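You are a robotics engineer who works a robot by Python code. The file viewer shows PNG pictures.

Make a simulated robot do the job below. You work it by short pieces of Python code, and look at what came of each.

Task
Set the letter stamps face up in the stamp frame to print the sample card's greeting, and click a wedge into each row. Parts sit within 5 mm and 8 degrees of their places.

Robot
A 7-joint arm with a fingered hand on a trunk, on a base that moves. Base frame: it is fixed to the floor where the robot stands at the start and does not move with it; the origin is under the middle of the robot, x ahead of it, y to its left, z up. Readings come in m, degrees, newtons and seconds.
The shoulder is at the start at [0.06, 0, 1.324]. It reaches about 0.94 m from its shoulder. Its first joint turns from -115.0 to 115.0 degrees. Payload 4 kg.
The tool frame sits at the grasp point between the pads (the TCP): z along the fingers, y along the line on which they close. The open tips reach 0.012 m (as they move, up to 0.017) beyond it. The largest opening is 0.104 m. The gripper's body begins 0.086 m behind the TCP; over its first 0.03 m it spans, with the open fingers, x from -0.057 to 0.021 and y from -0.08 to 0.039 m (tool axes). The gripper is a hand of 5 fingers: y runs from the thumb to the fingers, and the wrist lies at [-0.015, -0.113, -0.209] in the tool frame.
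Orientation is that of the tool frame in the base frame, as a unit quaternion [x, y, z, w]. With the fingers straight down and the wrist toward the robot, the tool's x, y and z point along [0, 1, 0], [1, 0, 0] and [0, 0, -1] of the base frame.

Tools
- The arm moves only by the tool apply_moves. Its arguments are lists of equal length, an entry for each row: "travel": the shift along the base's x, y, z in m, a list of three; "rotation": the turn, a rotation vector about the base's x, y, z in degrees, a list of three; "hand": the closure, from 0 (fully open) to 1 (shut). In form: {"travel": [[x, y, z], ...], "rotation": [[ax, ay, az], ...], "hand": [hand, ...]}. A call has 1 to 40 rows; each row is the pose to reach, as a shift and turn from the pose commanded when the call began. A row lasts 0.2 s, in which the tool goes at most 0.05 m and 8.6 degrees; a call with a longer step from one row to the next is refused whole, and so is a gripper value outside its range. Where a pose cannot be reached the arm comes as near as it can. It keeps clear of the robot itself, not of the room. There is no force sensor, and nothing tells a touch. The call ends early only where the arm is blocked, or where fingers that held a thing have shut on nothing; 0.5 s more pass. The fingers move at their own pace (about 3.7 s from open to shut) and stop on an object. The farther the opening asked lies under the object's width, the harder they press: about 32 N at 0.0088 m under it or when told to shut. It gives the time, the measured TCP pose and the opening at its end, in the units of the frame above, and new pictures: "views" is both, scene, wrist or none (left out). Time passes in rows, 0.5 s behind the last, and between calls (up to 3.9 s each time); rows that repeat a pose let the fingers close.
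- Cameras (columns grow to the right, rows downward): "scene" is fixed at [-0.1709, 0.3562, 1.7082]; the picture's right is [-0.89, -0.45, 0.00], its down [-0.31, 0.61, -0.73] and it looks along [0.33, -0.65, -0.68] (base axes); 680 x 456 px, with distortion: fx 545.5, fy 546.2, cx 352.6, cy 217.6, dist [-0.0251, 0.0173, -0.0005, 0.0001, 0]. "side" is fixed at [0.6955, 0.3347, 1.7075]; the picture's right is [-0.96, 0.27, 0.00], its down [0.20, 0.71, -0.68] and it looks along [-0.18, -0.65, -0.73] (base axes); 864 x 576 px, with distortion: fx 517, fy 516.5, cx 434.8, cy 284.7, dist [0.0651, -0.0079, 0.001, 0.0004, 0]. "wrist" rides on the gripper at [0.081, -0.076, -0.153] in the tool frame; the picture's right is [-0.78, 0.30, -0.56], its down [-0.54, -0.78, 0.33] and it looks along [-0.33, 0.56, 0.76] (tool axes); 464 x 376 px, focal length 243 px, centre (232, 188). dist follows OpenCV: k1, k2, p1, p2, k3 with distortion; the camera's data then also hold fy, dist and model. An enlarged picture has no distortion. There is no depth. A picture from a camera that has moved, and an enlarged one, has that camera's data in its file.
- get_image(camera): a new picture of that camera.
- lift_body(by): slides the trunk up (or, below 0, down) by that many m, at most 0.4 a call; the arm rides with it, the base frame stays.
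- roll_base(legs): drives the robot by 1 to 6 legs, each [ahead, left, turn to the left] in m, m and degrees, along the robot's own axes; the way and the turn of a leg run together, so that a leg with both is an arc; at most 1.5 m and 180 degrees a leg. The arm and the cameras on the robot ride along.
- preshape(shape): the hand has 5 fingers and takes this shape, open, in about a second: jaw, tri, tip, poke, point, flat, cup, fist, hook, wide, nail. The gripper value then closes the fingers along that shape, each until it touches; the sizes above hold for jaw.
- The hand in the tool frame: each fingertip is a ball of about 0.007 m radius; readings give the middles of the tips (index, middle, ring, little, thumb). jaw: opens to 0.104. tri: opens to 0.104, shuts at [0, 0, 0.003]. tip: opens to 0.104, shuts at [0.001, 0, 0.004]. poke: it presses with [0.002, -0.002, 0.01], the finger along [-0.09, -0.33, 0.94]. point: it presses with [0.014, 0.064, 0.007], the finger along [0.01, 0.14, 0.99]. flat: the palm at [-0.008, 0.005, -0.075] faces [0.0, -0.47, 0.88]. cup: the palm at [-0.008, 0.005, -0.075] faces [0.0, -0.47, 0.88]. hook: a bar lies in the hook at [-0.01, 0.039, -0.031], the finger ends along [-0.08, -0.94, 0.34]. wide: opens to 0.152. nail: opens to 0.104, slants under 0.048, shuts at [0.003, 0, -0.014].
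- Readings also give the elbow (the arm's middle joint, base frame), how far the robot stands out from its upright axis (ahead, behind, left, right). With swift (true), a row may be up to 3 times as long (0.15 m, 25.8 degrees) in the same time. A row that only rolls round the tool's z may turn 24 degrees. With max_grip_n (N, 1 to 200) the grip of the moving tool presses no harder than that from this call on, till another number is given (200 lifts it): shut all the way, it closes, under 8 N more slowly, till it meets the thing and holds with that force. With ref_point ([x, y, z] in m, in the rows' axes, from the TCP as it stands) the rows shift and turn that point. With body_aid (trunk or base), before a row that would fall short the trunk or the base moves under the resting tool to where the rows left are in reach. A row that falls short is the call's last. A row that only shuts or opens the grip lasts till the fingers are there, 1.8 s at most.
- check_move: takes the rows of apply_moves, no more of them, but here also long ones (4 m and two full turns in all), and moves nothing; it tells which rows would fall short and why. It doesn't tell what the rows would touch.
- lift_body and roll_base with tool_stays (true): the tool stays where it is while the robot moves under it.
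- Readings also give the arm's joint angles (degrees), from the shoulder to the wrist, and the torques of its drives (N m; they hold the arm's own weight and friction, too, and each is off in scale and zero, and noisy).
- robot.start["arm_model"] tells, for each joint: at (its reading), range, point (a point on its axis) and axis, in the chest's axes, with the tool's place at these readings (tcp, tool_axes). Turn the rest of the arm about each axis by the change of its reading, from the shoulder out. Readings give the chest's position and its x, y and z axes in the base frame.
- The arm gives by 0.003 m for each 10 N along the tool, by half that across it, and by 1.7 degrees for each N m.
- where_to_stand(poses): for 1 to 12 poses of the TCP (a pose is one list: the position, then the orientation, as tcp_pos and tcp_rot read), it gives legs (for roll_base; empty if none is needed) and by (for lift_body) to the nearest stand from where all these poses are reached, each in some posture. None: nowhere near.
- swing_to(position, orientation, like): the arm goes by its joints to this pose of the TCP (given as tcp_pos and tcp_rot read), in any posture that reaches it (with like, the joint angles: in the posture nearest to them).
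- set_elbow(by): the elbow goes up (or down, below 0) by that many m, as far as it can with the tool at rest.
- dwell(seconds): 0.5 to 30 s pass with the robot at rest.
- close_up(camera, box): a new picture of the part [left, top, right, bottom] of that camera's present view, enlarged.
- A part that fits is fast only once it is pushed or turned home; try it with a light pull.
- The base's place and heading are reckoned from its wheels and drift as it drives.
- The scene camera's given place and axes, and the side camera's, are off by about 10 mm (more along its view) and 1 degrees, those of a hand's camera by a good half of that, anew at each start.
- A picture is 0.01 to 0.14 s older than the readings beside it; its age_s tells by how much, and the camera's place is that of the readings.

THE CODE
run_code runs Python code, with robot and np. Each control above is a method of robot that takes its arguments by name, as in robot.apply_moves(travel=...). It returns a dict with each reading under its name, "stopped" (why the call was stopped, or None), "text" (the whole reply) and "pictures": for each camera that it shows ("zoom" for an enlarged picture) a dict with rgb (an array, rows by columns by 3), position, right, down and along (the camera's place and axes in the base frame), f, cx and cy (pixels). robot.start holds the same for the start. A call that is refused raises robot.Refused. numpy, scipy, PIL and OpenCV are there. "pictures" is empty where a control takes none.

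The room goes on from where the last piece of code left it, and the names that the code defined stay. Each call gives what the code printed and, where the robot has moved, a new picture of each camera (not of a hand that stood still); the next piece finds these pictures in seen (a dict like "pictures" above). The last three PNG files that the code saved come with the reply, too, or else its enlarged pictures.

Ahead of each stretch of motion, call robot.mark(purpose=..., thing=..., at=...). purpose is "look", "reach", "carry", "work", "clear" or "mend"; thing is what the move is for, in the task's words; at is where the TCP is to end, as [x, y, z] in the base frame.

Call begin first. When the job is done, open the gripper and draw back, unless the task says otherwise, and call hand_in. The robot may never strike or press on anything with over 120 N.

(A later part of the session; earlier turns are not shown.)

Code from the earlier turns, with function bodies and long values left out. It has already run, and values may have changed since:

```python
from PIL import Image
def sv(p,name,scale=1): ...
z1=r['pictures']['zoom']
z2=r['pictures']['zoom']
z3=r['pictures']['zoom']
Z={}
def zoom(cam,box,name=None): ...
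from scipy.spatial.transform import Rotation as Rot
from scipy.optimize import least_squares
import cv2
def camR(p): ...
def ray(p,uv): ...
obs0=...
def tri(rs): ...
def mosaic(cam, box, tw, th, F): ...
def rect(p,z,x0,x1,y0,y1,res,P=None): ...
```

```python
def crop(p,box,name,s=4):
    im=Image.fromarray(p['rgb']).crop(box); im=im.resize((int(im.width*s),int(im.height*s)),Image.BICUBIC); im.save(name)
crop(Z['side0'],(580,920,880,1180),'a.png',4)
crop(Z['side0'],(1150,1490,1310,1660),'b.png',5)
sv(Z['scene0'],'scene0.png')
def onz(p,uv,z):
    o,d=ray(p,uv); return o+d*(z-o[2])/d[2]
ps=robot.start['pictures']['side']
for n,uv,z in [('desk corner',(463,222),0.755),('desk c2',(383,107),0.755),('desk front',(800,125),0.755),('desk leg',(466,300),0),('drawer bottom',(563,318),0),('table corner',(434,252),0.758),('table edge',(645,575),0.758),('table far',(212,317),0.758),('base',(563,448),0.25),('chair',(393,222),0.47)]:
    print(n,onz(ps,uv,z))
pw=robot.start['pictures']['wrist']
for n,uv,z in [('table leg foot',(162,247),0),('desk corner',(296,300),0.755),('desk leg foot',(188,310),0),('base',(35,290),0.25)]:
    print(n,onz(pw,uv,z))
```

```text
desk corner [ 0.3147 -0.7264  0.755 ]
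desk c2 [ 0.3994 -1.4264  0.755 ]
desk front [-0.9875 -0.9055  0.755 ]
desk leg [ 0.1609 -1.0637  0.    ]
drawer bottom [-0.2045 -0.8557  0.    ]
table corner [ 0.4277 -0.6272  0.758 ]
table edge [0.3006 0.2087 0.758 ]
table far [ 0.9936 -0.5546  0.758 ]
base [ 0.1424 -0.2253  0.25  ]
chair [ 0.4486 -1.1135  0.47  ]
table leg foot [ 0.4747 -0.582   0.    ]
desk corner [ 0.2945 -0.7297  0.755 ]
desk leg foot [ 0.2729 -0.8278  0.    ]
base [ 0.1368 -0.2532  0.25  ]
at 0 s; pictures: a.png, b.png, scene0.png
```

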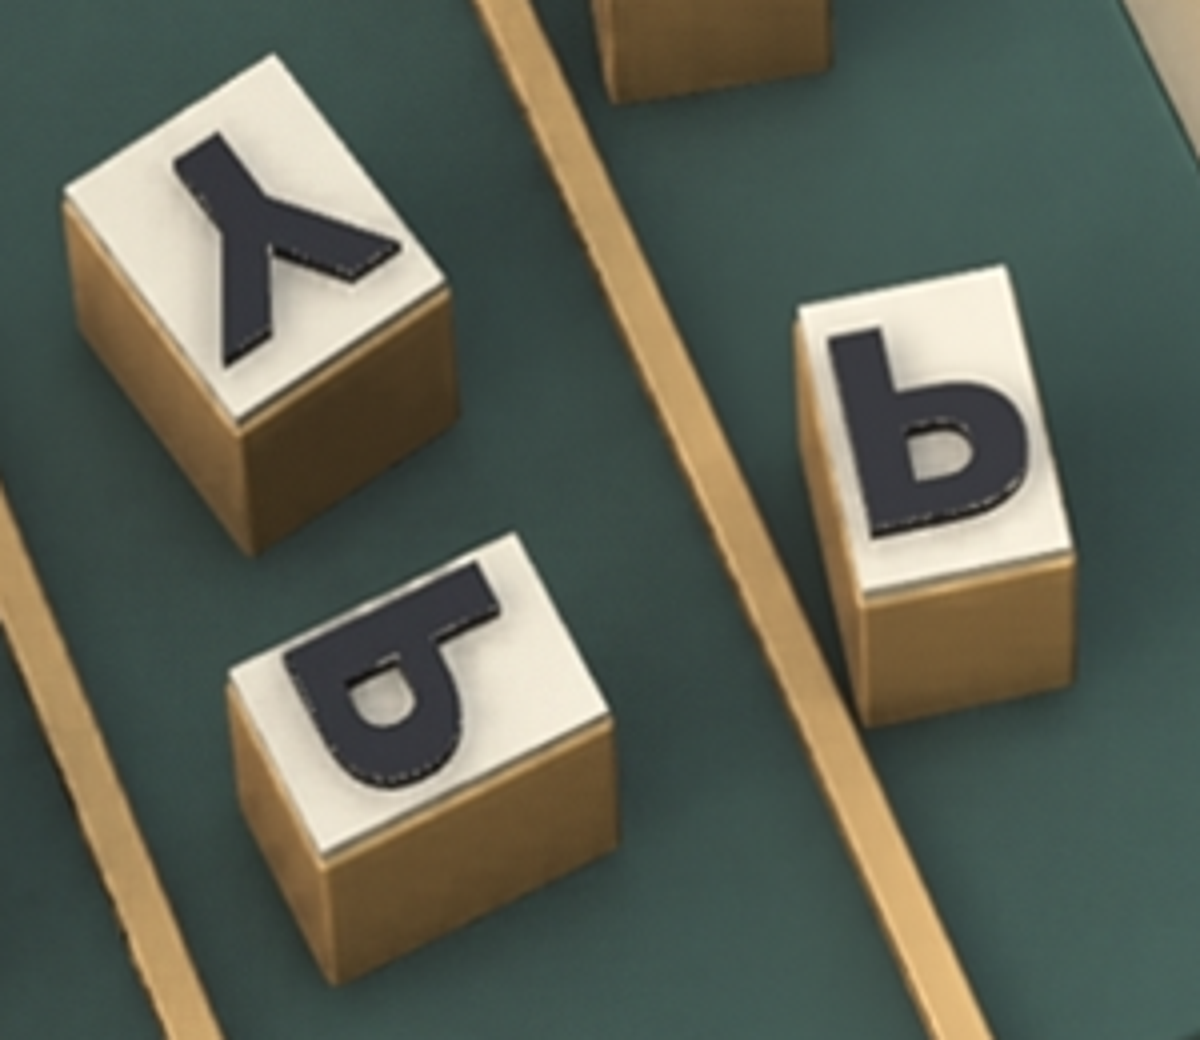

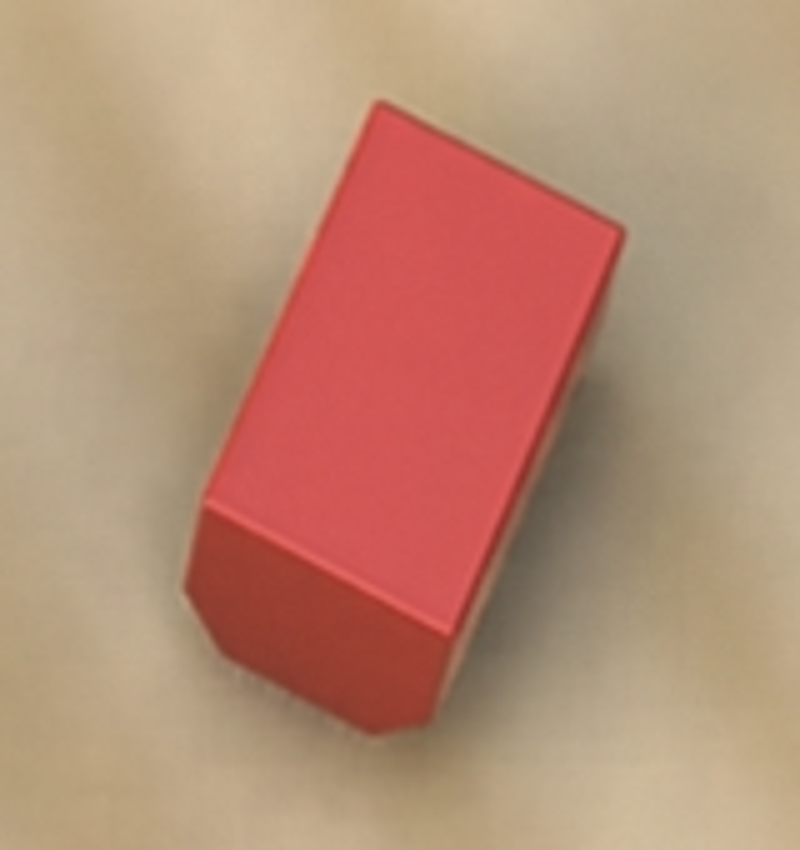

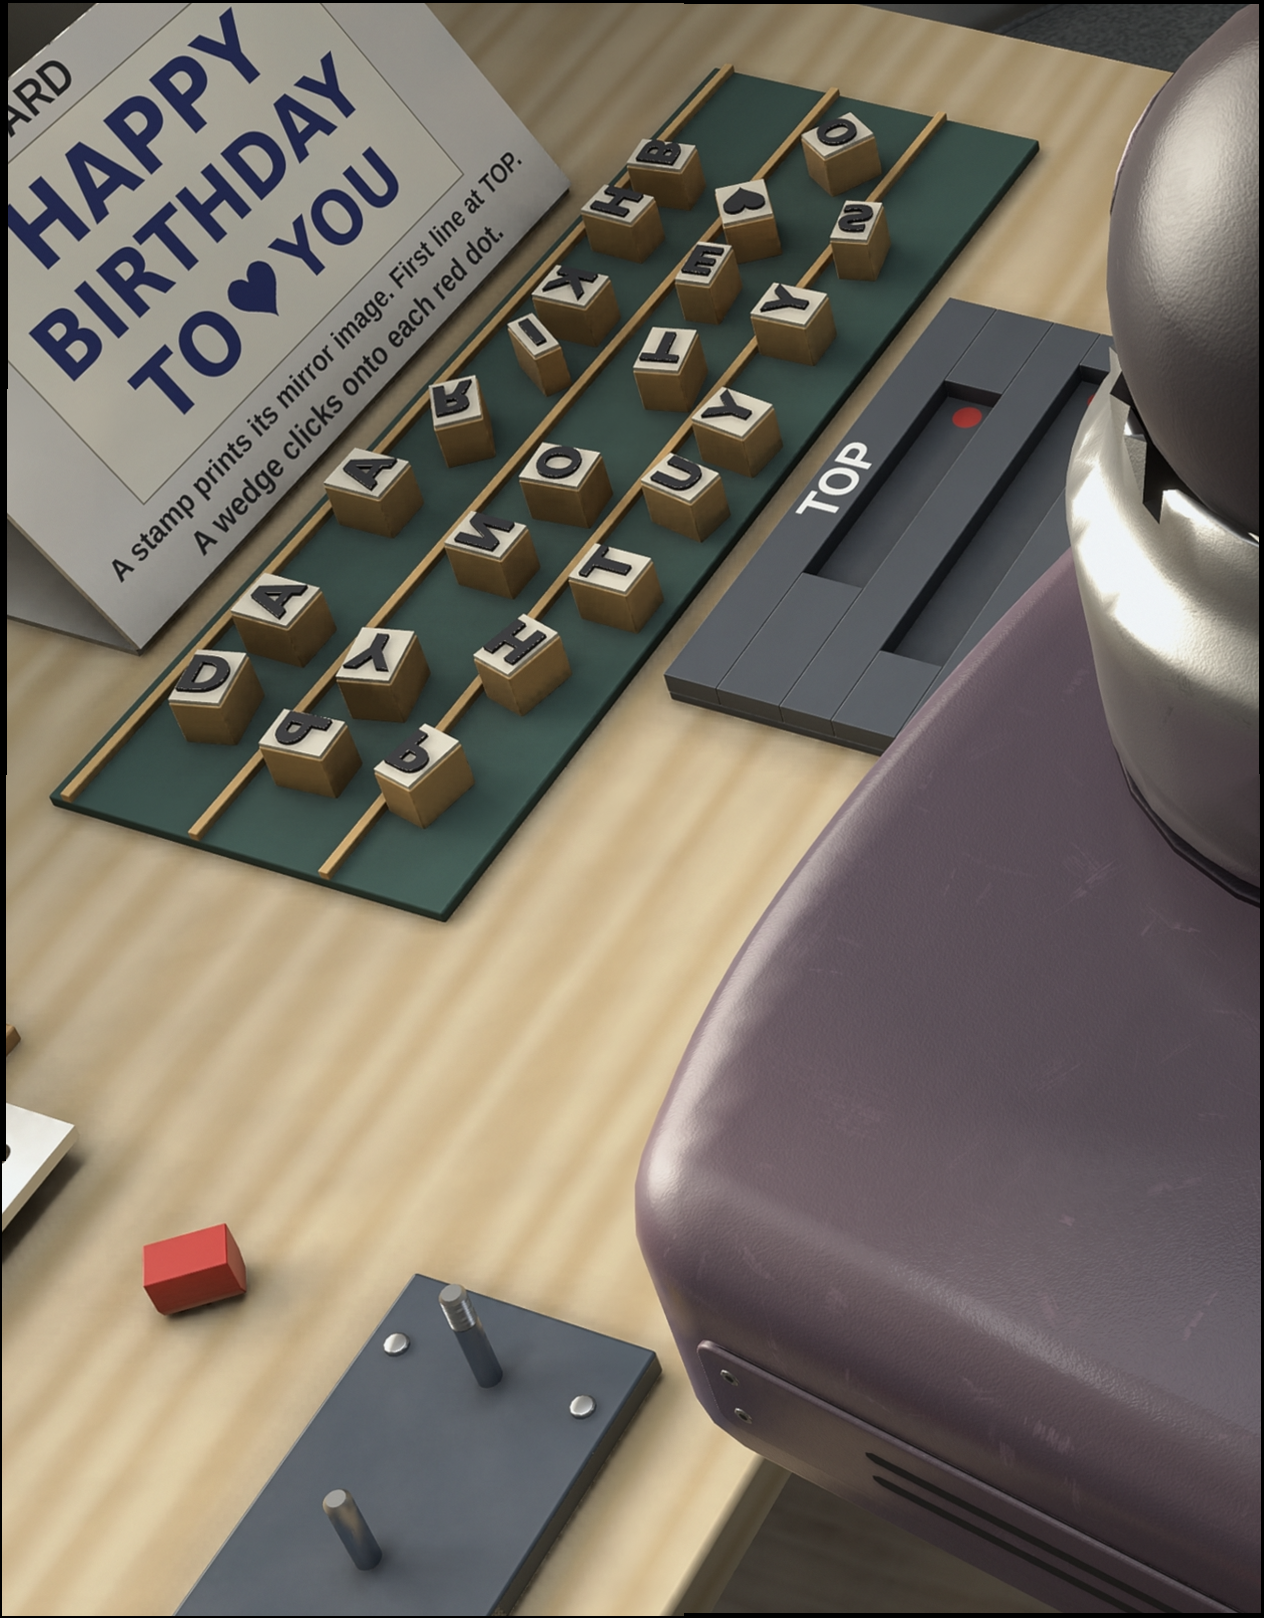

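```python
from scipy.ndimage import map_coordinates, gaussian_filter1d
def pose(r): return np.array(r['tcp_pos'],float),Rot.from_quat(r['tcp_rot']).as_matrix()
for k in ['fr','wd','wd3','b','c','hand']: Z[k]['cam']='side'
for k in ['s1','s2','s3','a']: Z[k]['cam']='scene'
for k in ['w1','w2','w3']: Z[k]['cam']='wrist'
Z['wrist0']=mosaic('wrist',[80,0,280,200],116,94,970)
# corrections in camera's own axes: dp (m), dr (rad)
C={'side':np.zeros(6),'scene':np.zeros(6),'wrist':np.zeros(6)}
def campose(p,CC=None):
    c=(CC or C)[p['cam']]
    if '_R' not in p: p['_R']=camR(p)
    R=p['_R']
    return np.array(p['position'])+R@c[:3], R@Rot.from_rotvec(c[3:]).as_matrix()
def proj(p,X,CC=None):
    o,R=campose(p,CC); c=(np.asarray(X)-o)@R
    return np.stack([c[...,0]/c[...,2]*p['f']+p['cx'],c[...,1]/c[...,2]*p['f']+p['cy']],-1)
def cray(p,uv):
    o,R=campose(p); d=R@np.array([(uv[0]-p['cx'])/p['f'],(uv[1]-p['cy'])/p['f'],1]); return o,d/np.linalg.norm(d)
def conz(p,uv,z):
    o,d=cray(p,uv); return o+d*(z-o[2])/d[2]
names=list(obs0)
X0=np.array([tri([ray(Z[n],uv) for n,uv in obs0[k].items()])[0] for k in names])
grp=np.array([0 if k[0] in 'FS' else 1 if k[0]=='D' else 2 for k in names])
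def f(x):
    CC={'side':x[:6],'scene':x[6:12],'wrist':x[12:18]}
    zz=x[18:21]; P=np.c_[x[21:].reshape(-1,2),zz[grp]]
    r=[]
    for k,X in zip(names,P):
        for n,uv in obs0[k].items(): r+=list((proj(Z[n],X,CC)-uv)/0.8)
    for c,s in (('side',1),('scene',1),('wrist',.55)):
        r+=list(CC[c][:3]/(np.array([.006,.006,.01])*s))+list(CC[c][3:]/(np.radians(.6)*s))
    return np.array(r)
s=least_squares(f,np.r_[np.zeros(18),.773,.763,.76,X0[:,:2].ravel()],x_scale=1e-3)
print(s.x[:21],np.sqrt(np.mean(s.fun**2)))
C={'side':s.x[:6].copy(),'scene':s.x[6:12].copy(),'wrist':s.x[12:18].copy()}
PT=dict(zip(names,np.c_[s.x[21:].reshape(-1,2),s.x[18:21][grp]]))
for k in PT: print(k,PT[k])
init={'D':(167,307,109,19),'A1':(283,288,6.5,21),'A2':(476,234,6,21),'R':(610,243,136,18.5),'I':(740,245,-23,11),'K':(827,223,8,20.5),'H1':(973,171,4,18.5),'B':(1074,155,193,17.5),'P1':(156,450,7.5,17),'Y1':(271,441,109,20.5),'N':(461,420,6.5,18),'O1':(584,419,12,20),'T1':(790,398,111,19),'E':(932,335,102,15.5),'HE':(1046,307,138,21),'O2':(1206,327,66,20),'P2':(183,580,87,17),'H2':(349,564,83,18.5),'T2':(481,575,8,19),'U':(629,553,0,18),'Y2':(739,536,1,20.5),'Y3':(918,476,8.5,20.5),'S':(1080,451,110,16)}
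# heights from two views
for a,b in [((183,580),(187,586)),((1046,307),(1050,315)),((476,234),(479,239))]:
    A=np.array([0.8-a[1]*.00035,-.05-a[0]*.00035,.787]);B=np.array([0.8-b[1]*.00035,-.05-b[0]*.00035,.787])
    C0={k:np.zeros(6) for k in C}
    print(tri([cray(Z['side0'],proj(Z['side0'],A,C0)),cray(Z['scene0'],proj(Z['scene0'],B,C0))]))
```

```text
[-0.0011 -0.0027 -0.003   0.0034  0.004  -0.0151 -0.0025  0.0049  0.0045  0.0079  0.0006 -0.0102  0.0005  0.0005 -0.0018 -0.0065 -0.0001 -0.0025  0.7776
  0.7681  0.7676] 0.5266633259106578
F_TL [ 0.5479 -0.1954  0.7776]
F_TR [ 0.582  -0.4178  0.7776]
F_BR [ 0.4233 -0.4431  0.7776]
F_BL [ 0.3887 -0.2203  0.7776]
S1_TL [ 0.5347 -0.2613  0.7776]
S1_BL [ 0.5095 -0.2658  0.7776]
S1_TR [ 0.5527 -0.3752  0.7776]
S1_BR [ 0.5269 -0.3796  0.7776]
S2_TL [ 0.4831 -0.2426  0.7776]
S2_BL [ 0.4571 -0.2474  0.7776]
S2_TR [ 0.5088 -0.4087  0.7776]
S2_BR [ 0.4832 -0.4129  0.7776]
S3_TL [ 0.4369 -0.2642  0.7776]
S3_BL [ 0.4114 -0.2684  0.7776]
S3_TR [ 0.4587 -0.4025  0.7776]
S3_BR [ 0.4332 -0.4067  0.7776]
D1 [ 0.5381 -0.3694  0.7681]
D2 [ 0.4948 -0.403   0.7681]
D3 [ 0.4445 -0.3964  0.7681]
M_TL [ 0.7142 -0.0502  0.7676]
M_BL [ 0.5488 -0.0761  0.7676]
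M_TR [ 0.7842 -0.5064  0.7676]
M_BR [ 0.6197 -0.5318  0.7676]
(array([ 0.5893, -0.1145,  0.7922]), [np.float64(0.0003625218027782984), np.float64(0.0003625218027783531)])
(array([ 0.6874, -0.4146,  0.7926]), [np.float64(8.22038243985671e-05), np.float64(8.220382439848131e-05)])
(array([ 0.7112, -0.2155,  0.7917]), [np.float64(0.00024009864676476393), np.float64(0.00024009864676474186)])
at 0 s; pictures: 034_zoom.png, 035_zoom.png, 036_zoom.png
```

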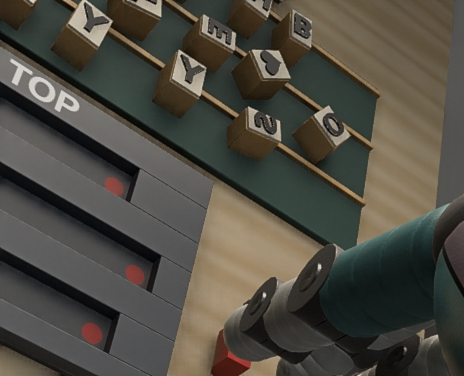

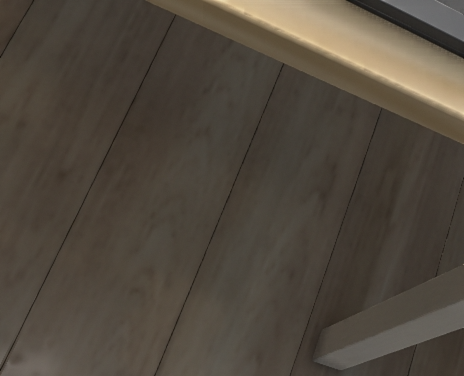

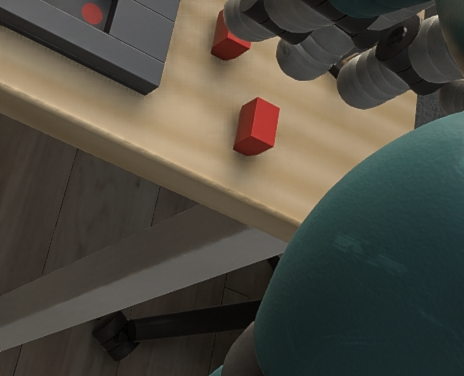

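```python
def Rz(d): return Rot.from_euler('z',d,degrees=True).as_matrix()
def meas_edge(p,A,B,rng=3,pol=0,inside=None,n=None,trim=0.15,thr=3.0,chan=None):
    a,b=proj(p,A),proj(p,B); L=np.linalg.norm(b-a)
    if L<4: return np.zeros((0,2))
    t=(b-a)/L; nn=np.array([-t[1],t[0]])
    if inside is not None and (proj(p,inside)-a)@nn>0: nn=-nn
    n=n or int(np.clip(L/6,3,16))
    if '_g' not in p: p['_g']=p['rgb'].astype(np.float32)
    ss=np.arange(-rng-2,rng+2.01,0.25); out=[]
    H,W=p['rgb'].shape[:2]
    for q in np.linspace(trim,1-trim,n):
        c=a+(b-a)*q
        if not(rng+4<c[0]<W-rng-4 and rng+4<c[1]<H-rng-4): continue
        P=c[None,None]+ss[:,None,None]*nn+np.arange(-2,2.1)[None,:,None]*t-0.5
        pr=cv2.remap(p['_g'],P[...,0].astype(np.float32),P[...,1].astype(np.float32),cv2.INTER_CUBIC).mean(1)
        g=gaussian_filter1d(pr,2,axis=0,order=1)*4
        sc=g@np.array(chan)*pol if chan is not None else np.linalg.norm(g,axis=1)/1.732 if pol==0 else pol*g.mean(1)
        i=8+np.argmax(sc[8:-8])
        if sc[i]<thr or i in(8,len(ss)-9): continue
        d=(sc[i-1]-sc[i+1])/(2*(sc[i-1]-2*sc[i]+sc[i+1])-1e-9)
        out.append(c+(ss[i]+d*.25)*nn)
    return np.array(out).reshape(-1,2)
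def eres(p,A,B,pts,CC=None):
    ab=proj(p,np.array([A,B]),CC); t=ab[1]-ab[0]; t/=np.linalg.norm(t)
    return (pts-ab[0])@np.array([-t[1],t[0]])
SG=np.array([[1,1],[1,-1],[-1,-1],[-1,1]])
def rectpts(x,y,th,d,w,z):
    c,s=np.cos(np.radians(th)),np.sin(np.radians(th)); L=SG*[d/2,w/2]
    return np.c_[x+c*L[:,0]-s*L[:,1],y+s*L[:,0]+c*L[:,1],np.full(4,z)]
ST={}
C0={k:np.zeros(6) for k in C}
G={'zp':.792,'dp':.025}
for k,(c,r_,th,w) in init.items():
    X=conz(Z['side0'],proj(Z['side0'],np.array([0.8-r_*.00035,-.05-c*.00035,.787]),C0),G['zp'])
    ST[k]=np.array([X[0],X[1],th+.3,w/1000])
def fitpad(st,pics,zp,dp,rngs=(4,2.5,1.5),fixw=False):
    st=st.copy()
    for rng in rngs:
        P=rectpts(*st[:3],dp,st[3],zp); M=[]
        for p in pics:
            for i in range(4):
                m=meas_edge(p,P[i],P[(i+1)%4],rng,-1,P.mean(0),thr=12)
                if len(m): M.append((p,i,m))
        def f(x):
            P=rectpts(*x[:3],dp,x[3],zp)
            return np.concatenate([eres(p,P[i],P[(i+1)%4],m) for p,i,m in M]+[[(x[3]-st[3])*(1e6 if fixw else 10)]])
        s=least_squares(f,st,x_scale=[1e-3,1e-3,1,1e-3],loss='soft_l1',f_scale=.3); st=s.x
    return st,M,np.median(np.abs(s.fun))
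for k in ST:
    ST[k],M,e=fitpad(ST[k],[Z['side0']],G['zp'],G['dp']); print(k,ST[k],round(e,2),len(M))
def draw(p,segs,name,box=None,s=2):
    im=p['rgb']
    if box is None:
        U=proj(p,np.array([q for sg in segs for q in sg[:2]])); box=np.r_[U.min(0)-25,U.max(0)+25]
    box=np.clip(np.array(box),0,[im.shape[1],im.shape[0]]*2).astype(int)
    im=cv2.resize(np.ascontiguousarray(im[box[1]:box[3],box[0]:box[2]]),None,fx=s,fy=s,interpolation=cv2.INTER_CUBIC)
    for sg in segs:
        a,b=[((proj(p,q)-box[:2])*s-.5)*16 for q in sg[:2]]
        cv2.line(im,tuple(int(v) for v in a),tuple(int(v) for v in b),sg[2] if len(sg)>2 else (0,255,255),1,cv2.LINE_AA,4)
    if name: Image.fromarray(im).save(name)
    return im
def loop(P,col=(0,255,255)): return [(P[i],P[(i+1)%len(P)],col) for i in range(len(P))]
sg=[]
for k in ST: sg+=loop(rectpts(*ST[k][:3],G['dp'],ST[k][3],G['zp']),(255,0,0))+loop(rectpts(*ST[k][:3],G['dp']+.0006,ST[k][3]+.0006,.7676))
draw(Z['side0'],sg,'a.png',s=1.6);draw(Z['scene0'],sg,'b.png',s=1.8);draw(Z['wrist0'],sg,'c.png',s=2)
```

```text
D [  0.685   -0.1078 112.054    0.0198] 0.07 4
A1 [ 0.6915 -0.1484  8.8138  0.0208] 0.03 4
A2 [ 0.7107 -0.2156  9.3535  0.0206] 0.03 4
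R [  0.7087  -0.2628 138.058    0.0182] 0.08 4
I [  0.7084  -0.3078 -22.3498   0.0111] 0.04 4
K [ 0.7157 -0.3384 10.4603  0.0195] 0.02 4
H1 [ 0.7344 -0.389   7.6031  0.0181] 0.02 4
B [  0.7402  -0.4241 196.8992   0.0169] 0.09 4
P1 [ 0.6335 -0.1037 13.0237  0.017 ] 0.06 4
Y1 [  0.6378  -0.1451 111.7005   0.0202] 0.05 4
N [ 0.6454 -0.2114  8.8136  0.0183] 0.05 4
O1 [ 0.6463 -0.2542 14.4903  0.0198] 0.07 4
T1 [  0.6543  -0.3261 112.1016   0.0187] 0.12 4
E [  0.6766  -0.3758 106.9169   0.016 ] 0.1 4
HE [  0.6874  -0.4156 137.9345   0.0208] 0.11 4
O2 [ 0.6808 -0.4713 68.3709  0.0197] 0.09 4
P2 [ 0.5892 -0.115  87.8804  0.0175] 0.23 4
H2 [ 0.5952 -0.173  85.7335  0.0187] 0.18 4
T2 [ 0.5907 -0.2199  8.6764  0.0186] 0.06 4
U [ 0.5997 -0.271  -0.4639  0.0175] 0.11 4
Y2 [ 0.6058 -0.3096  2.644   0.0202] 0.03 4
Y3 [ 0.6273 -0.3719 11.0576  0.0202] 0.03 4
S [  0.6369  -0.4278 112.4438   0.0172] 0.06 4
at 0 s; pictures: a.png, b.png, c.png
```

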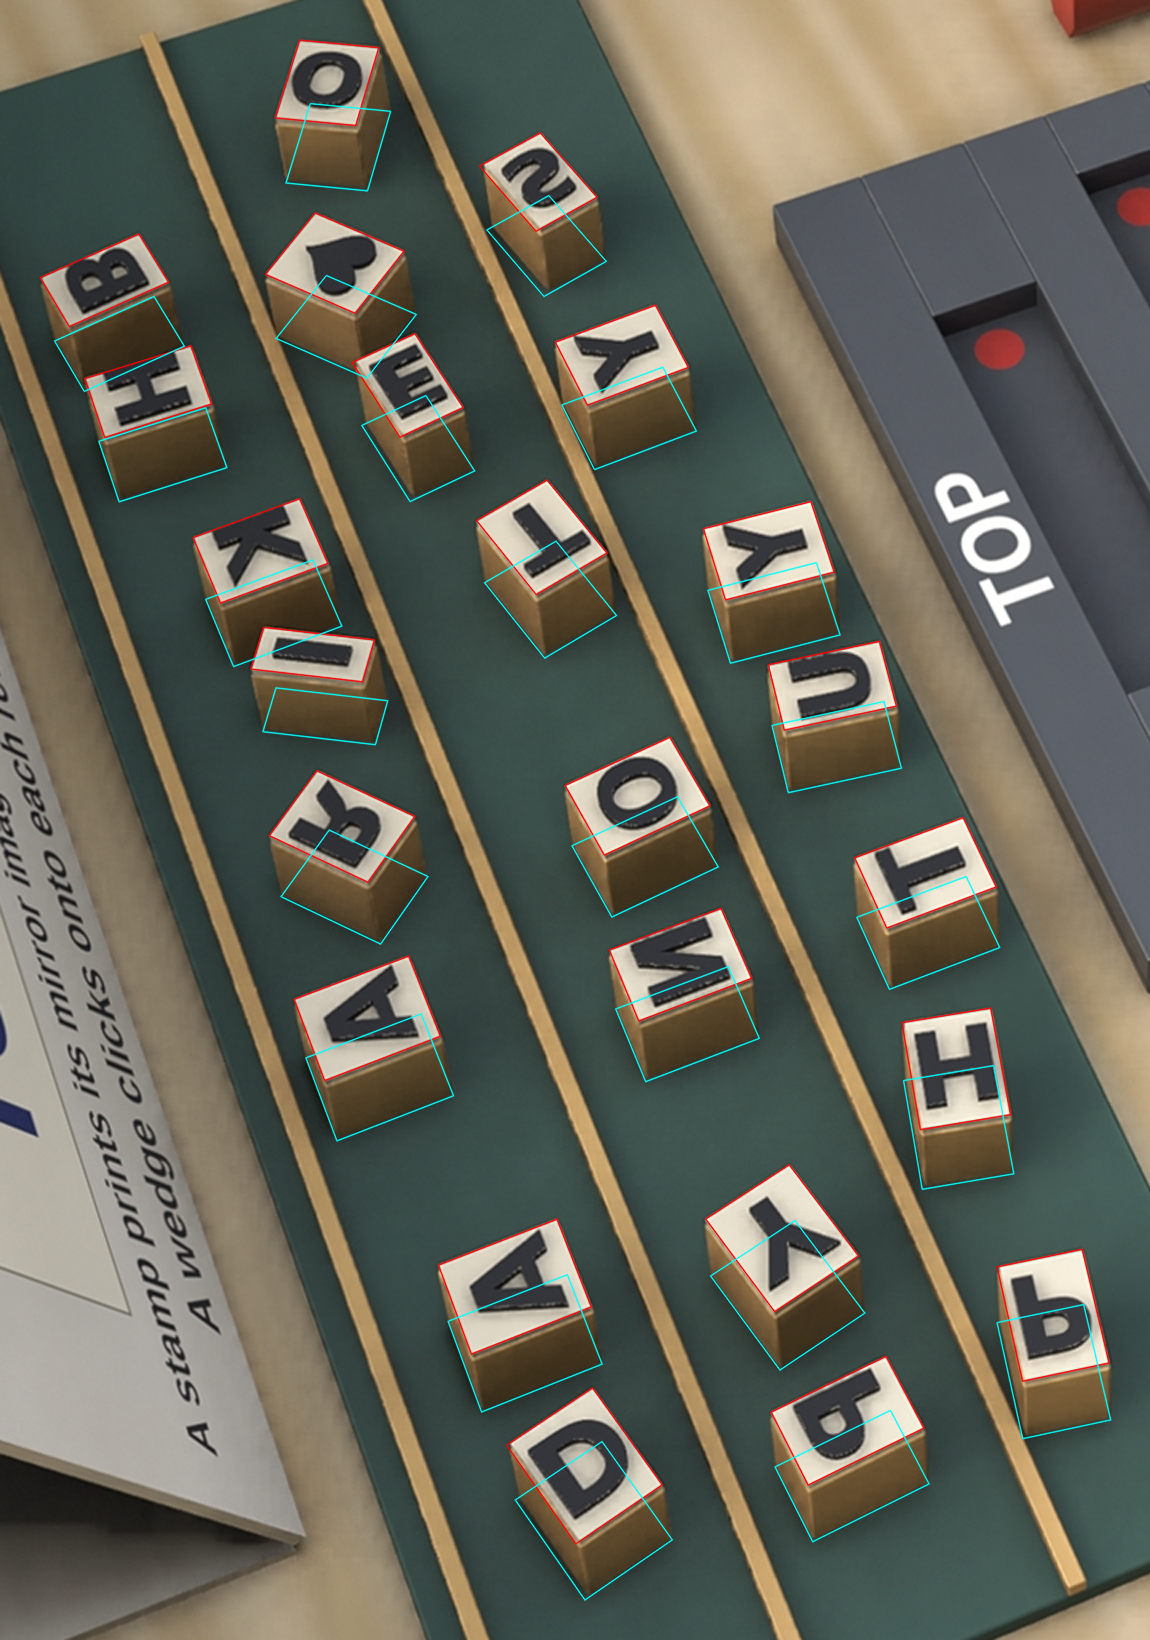

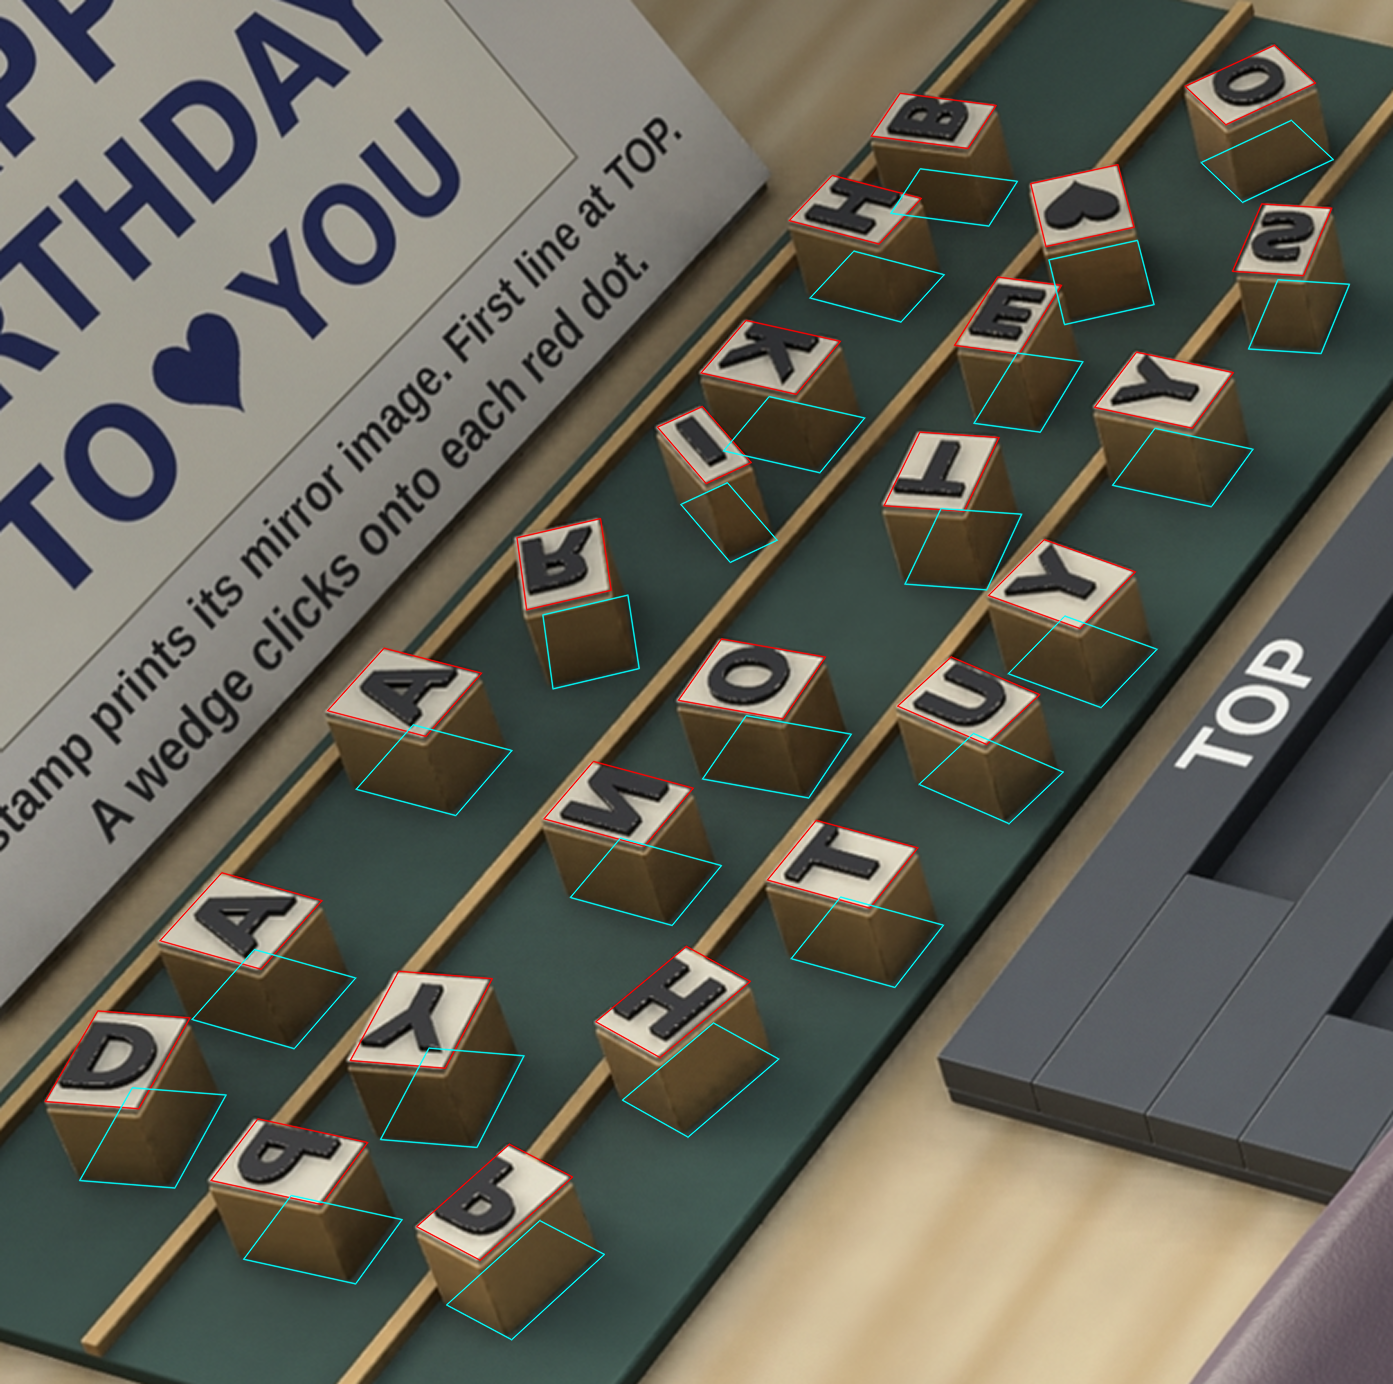

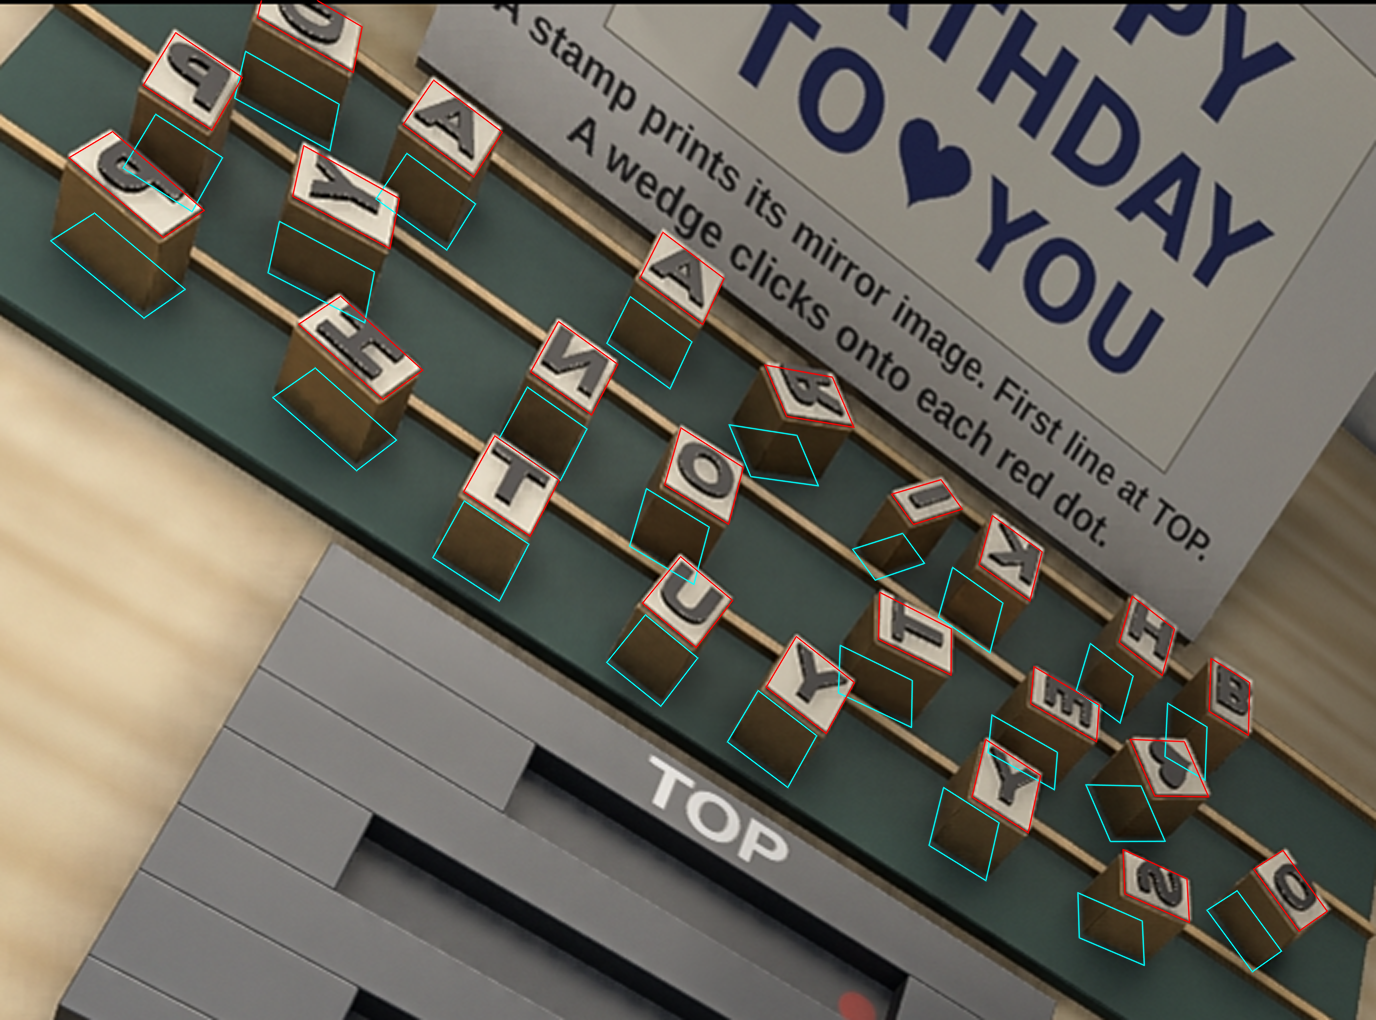

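```python
Q={}
for k in ST: Q[k]=ST[k].copy()
Q['G']=np.array([.792,.025,.0005,.7676]) # pad z, pad depth, body margin, bottom z
th=8.8; o=PT['S2_TL'][:2]*.25+PT['S2_BL'][:2]*.25+PT['S2_TR'][:2]*.25+PT['S2_BR'][:2]*.25
loc={k:(Rz(-th)[:2,:2]@(v[:2]-o)) for k,v in PT.items()}
Q['FP']=np.array([o[0],o[1],th,.7776])
# slot width, pitch, L1,L2,L3, u top, u bottom, outer length, depth
Q['FD']=np.array([.026,.0484,.1153,.1678,.14,.084,-.0768,.2252,.0095])
for c in C: Q[c]=C[c]
def f2w(u,v,z=0,Q_=None):
    x,y,th,zt=(Q_ or Q)['FP']; c,s=np.cos(np.radians(th)),np.sin(np.radians(th))
    return np.array([x+c*u-s*v,y+s*u+c*v,zt+z])
def w2f(X):
    x,y,th,zt=Q['FP']; return Rz(-th)@(np.array(X)-[x,y,zt])
def slotpts(i,Q_,dz=0):
    d=Q_['FD']; c=f2w((1-i)*d[1],0,dz,Q_); return rectpts(c[0],c[1],Q_['FP'][2],d[0],d[2+i],c[2])
def outerpts(Q_):
    d=Q_['FD']; c=f2w((d[5]+d[6])/2,0,0,Q_); return rectpts(c[0],c[1],Q_['FP'][2],d[5]-d[6],d[7],c[2])
def edge(key,Q_):
    t=key[0]
    if t=='pad': s=Q_[key[1]];g=Q_['G'];P=rectpts(*s[:3],g[1],s[3],g[0]);return P[key[2]],P[(key[2]+1)%4],P.mean(0)
    if t in('vert','bot'):
        s=Q_[key[1]];g=Q_['G'];P=rectpts(*s[:3],g[1]+g[2],s[3]+g[2],g[3])
        if t=='bot': return P[key[2]],P[(key[2]+1)%4],P.mean(0)
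        return P[key[2]],P[key[2]]+[0,0,.022],P.mean(0)
    if t=='slot': P=slotpts(key[1],Q_);return P[key[2]],P[(key[2]+1)%4],P.mean(0)
    if t=='floor': P=slotpts(key[1],Q_,-Q_['FD'][8]);return P[key[2]],P[(key[2]+1)%4],P.mean(0)
    if t=='out': P=outerpts(Q_);return P[key[2]],P[(key[2]+1)%4],P.mean(0)
def deps(key): return [key[1],'G'] if key[0] in('pad','vert','bot') else ['FP','FD']
def facing(p,A,B,I):
    m=(A+B)/2; n=m-I; n[2]=0; n/=np.linalg.norm(n); v=campose(p)[0]-m; return n@v/np.linalg.norm(v)
def meas_stamp(p,k,rng,body=True):
    out=[]
    fc=[facing(p,*edge(('bot',k,i),Q)) for i in range(4)]
    for i in range(4):
        A,B,I=edge(('pad',k,i),Q); out.append((p,('pad',k,i),meas_edge(p,A,B,rng,-1,I,thr=12)))
        if not body: continue
        if fc[i]>.2:
            A,B,I=edge(('bot',k,i),Q); out.append((p,('bot',k,i),meas_edge(p,A,B,rng,-1,I,thr=4,chan=[1,0,-.3])))
        if fc[i]*fc[i-1]<0 and min(abs(fc[i]),abs(fc[i-1]))>.05:
            A,B,I=edge(('vert',k,i),Q); out.append((p,('vert',k,i),meas_edge(p,A,B,rng,-1,I,thr=4,chan=[1,0,-.3])))
    return [o for o in out if len(o[2])]
def meas_frame(p,rng,rows=(0,1,2)):
    out=[]
    for i in range(4):
        for r in rows:
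            A,B,I=edge(('slot',r,i),Q); out.append((p,('slot',r,i),meas_edge(p,A,B,rng,1,I,thr=2.5,trim=.05 if i%2==0 else .15)))
            if facing(p,A,B,I)<-.25:
                A,B,I=edge(('floor',r,i),Q); out.append((p,('floor',r,i),meas_edge(p,A,B,rng,-1,I,thr=2.5,trim=.25)))
        A,B,I=edge(('out',0,i),Q); out.append((p,('out',0,i),meas_edge(p,A,B,rng,0,I,thr=4,trim=.05)))
    return [o for o in out if len(o[2])]
def stepsz(k):
    n=len(Q[k]); s=np.full(n,1e-6)
    return s
PRI={'side':(np.zeros(6),np.r_[.006,.006,.01,[np.radians(.6)]*3]),'scene':(np.zeros(6),np.r_[.006,.006,.01,[np.radians(.6)]*3]),'wrist':(np.zeros(6),.55*np.r_[.006,.006,.01,[np.radians(.6)]*3])}
def solve(blocks,free,it=6,verbose=False):
    # blocks: (fn(Q)->residuals in sigmas, deps, robust)
    idx={};n=0
    for k in free: idx[k]=n;n+=len(Q[k])
    bl=list(blocks)+[((lambda Q_,k=k:(Q_[k]-PRI[k][0])/PRI[k][1]),[k],False) for k in free if k in PRI]
    for _ in range(it):
        H=np.zeros((n,n));g=np.zeros(n);allr=[]
        for fn,dp,rob in bl:
            r=fn(Q); w=1/(1+(r/1.5)**2) if rob else np.ones(len(r)); cols=[];J=[]
            for k in dp:
                if k not in idx: continue
                for j in range(len(Q[k])):
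                    v=Q[k][j];Q[k][j]=v+1e-6;J.append((fn(Q)-r)/1e-6);Q[k][j]=v;cols.append(idx[k]+j)
            allr.append(r)
            if not cols: continue
            J=np.array(J); H[np.ix_(cols,cols)]+=(J*w)@J.T; g[cols]+=(J*w)@r
        H+=np.eye(n)*1e-2
        d=-np.linalg.solve(H,g)
        for k in free: Q[k]+=d[idx[k]:idx[k]+len(Q[k])]
    sd=np.sqrt(np.diag(np.linalg.inv(H)))
    return np.median(np.abs(np.concatenate(allr))),{k:sd[idx[k]:idx[k]+len(Q[k])] for k in free}
def eblocks(M,sig=.3): return [((lambda Q_,p=p,key=key,m=m:eres(p,*edge(key,Q_)[:2],m,Q_)/sig),deps(key)+[p['cam']]+([p['own']] if 'own' in p else []),True) for p,key,m in M]
C=Q
import time;t0=time.time()
for rng in (3,1.5):
    M0=[]
    for pn in ['side0','scene0','wrist0']:
        M0+=meas_frame(Z[pn],rng)
        for k in ST: M0+=meas_stamp(Z[pn],k,rng)
    e,sd=solve(eblocks(M0),list(Q),it=4); print(e,time.time()-t0)
np.set_printoptions(precision=5)
for k in Q: print(k,Q[k],sd[k] if k not in ST else '')
```

```text
0.46734144413356005 1.912797212600708
0.483683265167398 3.834519386291504
D [  0.68432  -0.1105  111.79235   0.01901] 
A1 [ 0.69126 -0.15112  8.79958  0.02084] 
A2 [ 0.7104  -0.21872  9.43281  0.02075] 
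R [  0.70853  -0.26617 137.48889   0.01836] 
I [  0.70819  -0.3116  -22.62621   0.0112 ] 
K [ 0.71548 -0.3424  10.80824  0.0196 ] 
H1 [ 0.73424 -0.39353  7.42768  0.01815] 
B [  0.74014  -0.42889 196.79391   0.01708] 
P1 [ 0.63334 -0.10617 12.85748  0.01705] 
Y1 [  0.63759  -0.14764 111.44034   0.02033] 
N [ 0.64514 -0.21437  8.64415  0.01832] 
O1 [ 0.64602 -0.25739 14.28898  0.01998] 
T1 [  0.65404  -0.32988 111.70733   0.01881] 
E [  0.67631  -0.38005 106.67159   0.01602] 
HE [  0.68716  -0.42014 137.69073   0.021  ] 
O2 [ 0.68056 -0.47634 68.28108  0.01997] 
P2 [ 0.58901 -0.11736 87.21436  0.01739] 
H2 [ 0.59498 -0.17565 85.13252  0.01861] 
T2 [ 0.59049 -0.22278  8.5351   0.01874] 
U [ 0.59947 -0.27413 -0.74299  0.01763] 
Y2 [ 0.60552 -0.31311  2.60989  0.02042] 
Y3 [ 0.62706 -0.37599 10.81748  0.02032] 
S [  0.63657  -0.43244 112.18927   0.01717] 
G [0.79045 0.02495 0.00043 0.76738] [0.00512 0.00019 0.00001 0.00525]
FP [ 0.48257 -0.33214  8.75723  0.77528] [0.00401 0.00337 0.21559 0.0052 ]
FD [ 0.02708  0.04863  0.11646  0.16979  0.14129  0.08473 -0.07711  0.22251  0.00951] [0.0002  0.00036 0.00087 0.00127 0.00106 0.00063 0.00058 0.00168 0.00008]
side [ 0.00462  0.00459 -0.00103  0.01104 -0.001   -0.01078] [0.00434 0.00332 0.00661 0.00028 0.00259 0.00275]
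scene [-0.00706  0.00962  0.00314  0.01217  0.00634 -0.01015] [0.00336 0.00282 0.00675 0.00022 0.00277 0.00255]
wrist [ 0.00483  0.00109 -0.00328 -0.01307 -0.00354 -0.00391] [0.00268 0.00299 0.00418 0.00211 0.00125 0.00287]
at 0 s; pictures: none, as the robot has not moved
```

```python
def fsegs():
    sg=loop(outerpts(Q))
    for r in range(3): sg+=loop(slotpts(r,Q),(255,255,0))
    return sg
draw(Z['side0'],fsegs(),'a.png',s=2.2);draw(Z['wrist0'],fsegs(),'b.png',s=2.6)
crop(Z['side0'],(720,270,1040,470),'c.png',4.5)
for p,key,m in M0:
    if key[0] in('slot','out','floor'):
        r=eres(p,*edge(key,Q)[:2],m); print(p['cam'],key,len(m),np.round(np.median(r),2),np.round(r.std(),2))
```

```text
side ('slot', 0, 0) 16 -0.01 0.2
side ('slot', 1, 0) 16 -0.1 0.2
side ('slot', 2, 0) 16 -0.17 0.16
side ('out', 0, 0) 16 -0.16 0.12
side ('slot', 0, 1) 11 0.31 0.03
side ('floor', 0, 1) 11 -0.02 0.04
side ('slot', 1, 1) 11 0.19 0.06
side ('floor', 1, 1) 11 -0.09 0.03
side ('slot', 2, 1) 10 0.13 0.04
side ('floor', 2, 1) 10 -0.19 0.04
side ('slot', 0, 2) 16 -0.06 0.06
side ('slot', 1, 2) 16 0.07 0.1
side ('floor', 1, 2) 16 -0.38 0.13
side ('slot', 2, 2) 16 0.14 0.09
side ('floor', 2, 2) 12 -0.34 0.08
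side ('out', 0, 2) 16 -0.23 0.16
side ('slot', 0, 3) 12 -0.09 0.11
side ('slot', 1, 3) 12 0.08 0.09
side ('slot', 2, 3) 11 0.27 0.07
scene ('slot', 0, 0) 16 -0.06 0.1
scene ('floor', 0, 0) 16 0.31 0.04
scene ('slot', 1, 0) 16 -0.21 0.09
scene ('floor', 1, 0) 16 0.24 0.07
scene ('slot', 2, 0) 3 -0.77 0.81
scene ('floor', 2, 0) 1 0.48 0.0
scene ('out', 0, 0) 16 0.59 0.25
scene ('slot', 0, 1) 10 0.12 0.05
scene ('floor', 0, 1) 10 -0.26 0.06
scene ('slot', 1, 1) 6 -0.04 0.03
scene ('floor', 1, 1) 2 -0.41 0.01
scene ('slot', 0, 2) 16 0.2 0.06
scene ('slot', 1, 2) 10 0.31 0.06
scene ('slot', 2, 2) 1 -0.91 0.0
scene ('out', 0, 2) 1 -0.3 0.0
scene ('slot', 0, 3) 10 -0.08 0.08
scene ('slot', 1, 3) 10 0.04 0.09
scene ('out', 0, 3) 1 0.0 0.0
wrist ('slot', 0, 0) 16 -0.07 0.02
wrist ('floor', 0, 0) 16 0.07 0.03
wrist ('slot', 1, 0) 16 -0.07 0.03
wrist ('floor', 1, 0) 16 0.11 0.05
wrist ('slot', 2, 0) 16 -0.02 0.04
wrist ('floor', 2, 0) 16 0.21 0.07
wrist ('out', 0, 0) 16 -0.06 0.05
wrist ('slot', 0, 1) 6 0.23 0.03
wrist ('slot', 1, 1) 6 0.1 0.05
wrist ('floor', 1, 1) 6 -0.17 0.06
wrist ('slot', 2, 1) 7 -0.06 0.06
wrist ('floor', 2, 1) 7 -0.27 0.06
wrist ('slot', 0, 2) 16 -0.05 0.1
wrist ('slot', 1, 2) 16 -0.01 0.09
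wrist ('slot', 2, 2) 16 -0.04 0.09
wrist ('out', 0, 2) 16 0.28 0.09
wrist ('slot', 0, 3) 6 -0.3 0.3
wrist ('slot', 1, 3) 7 -0.26 0.2
wrist ('slot', 2, 3) 7 -0.16 0.25
at 0 s; pictures: a.png, b.png, c.png
```

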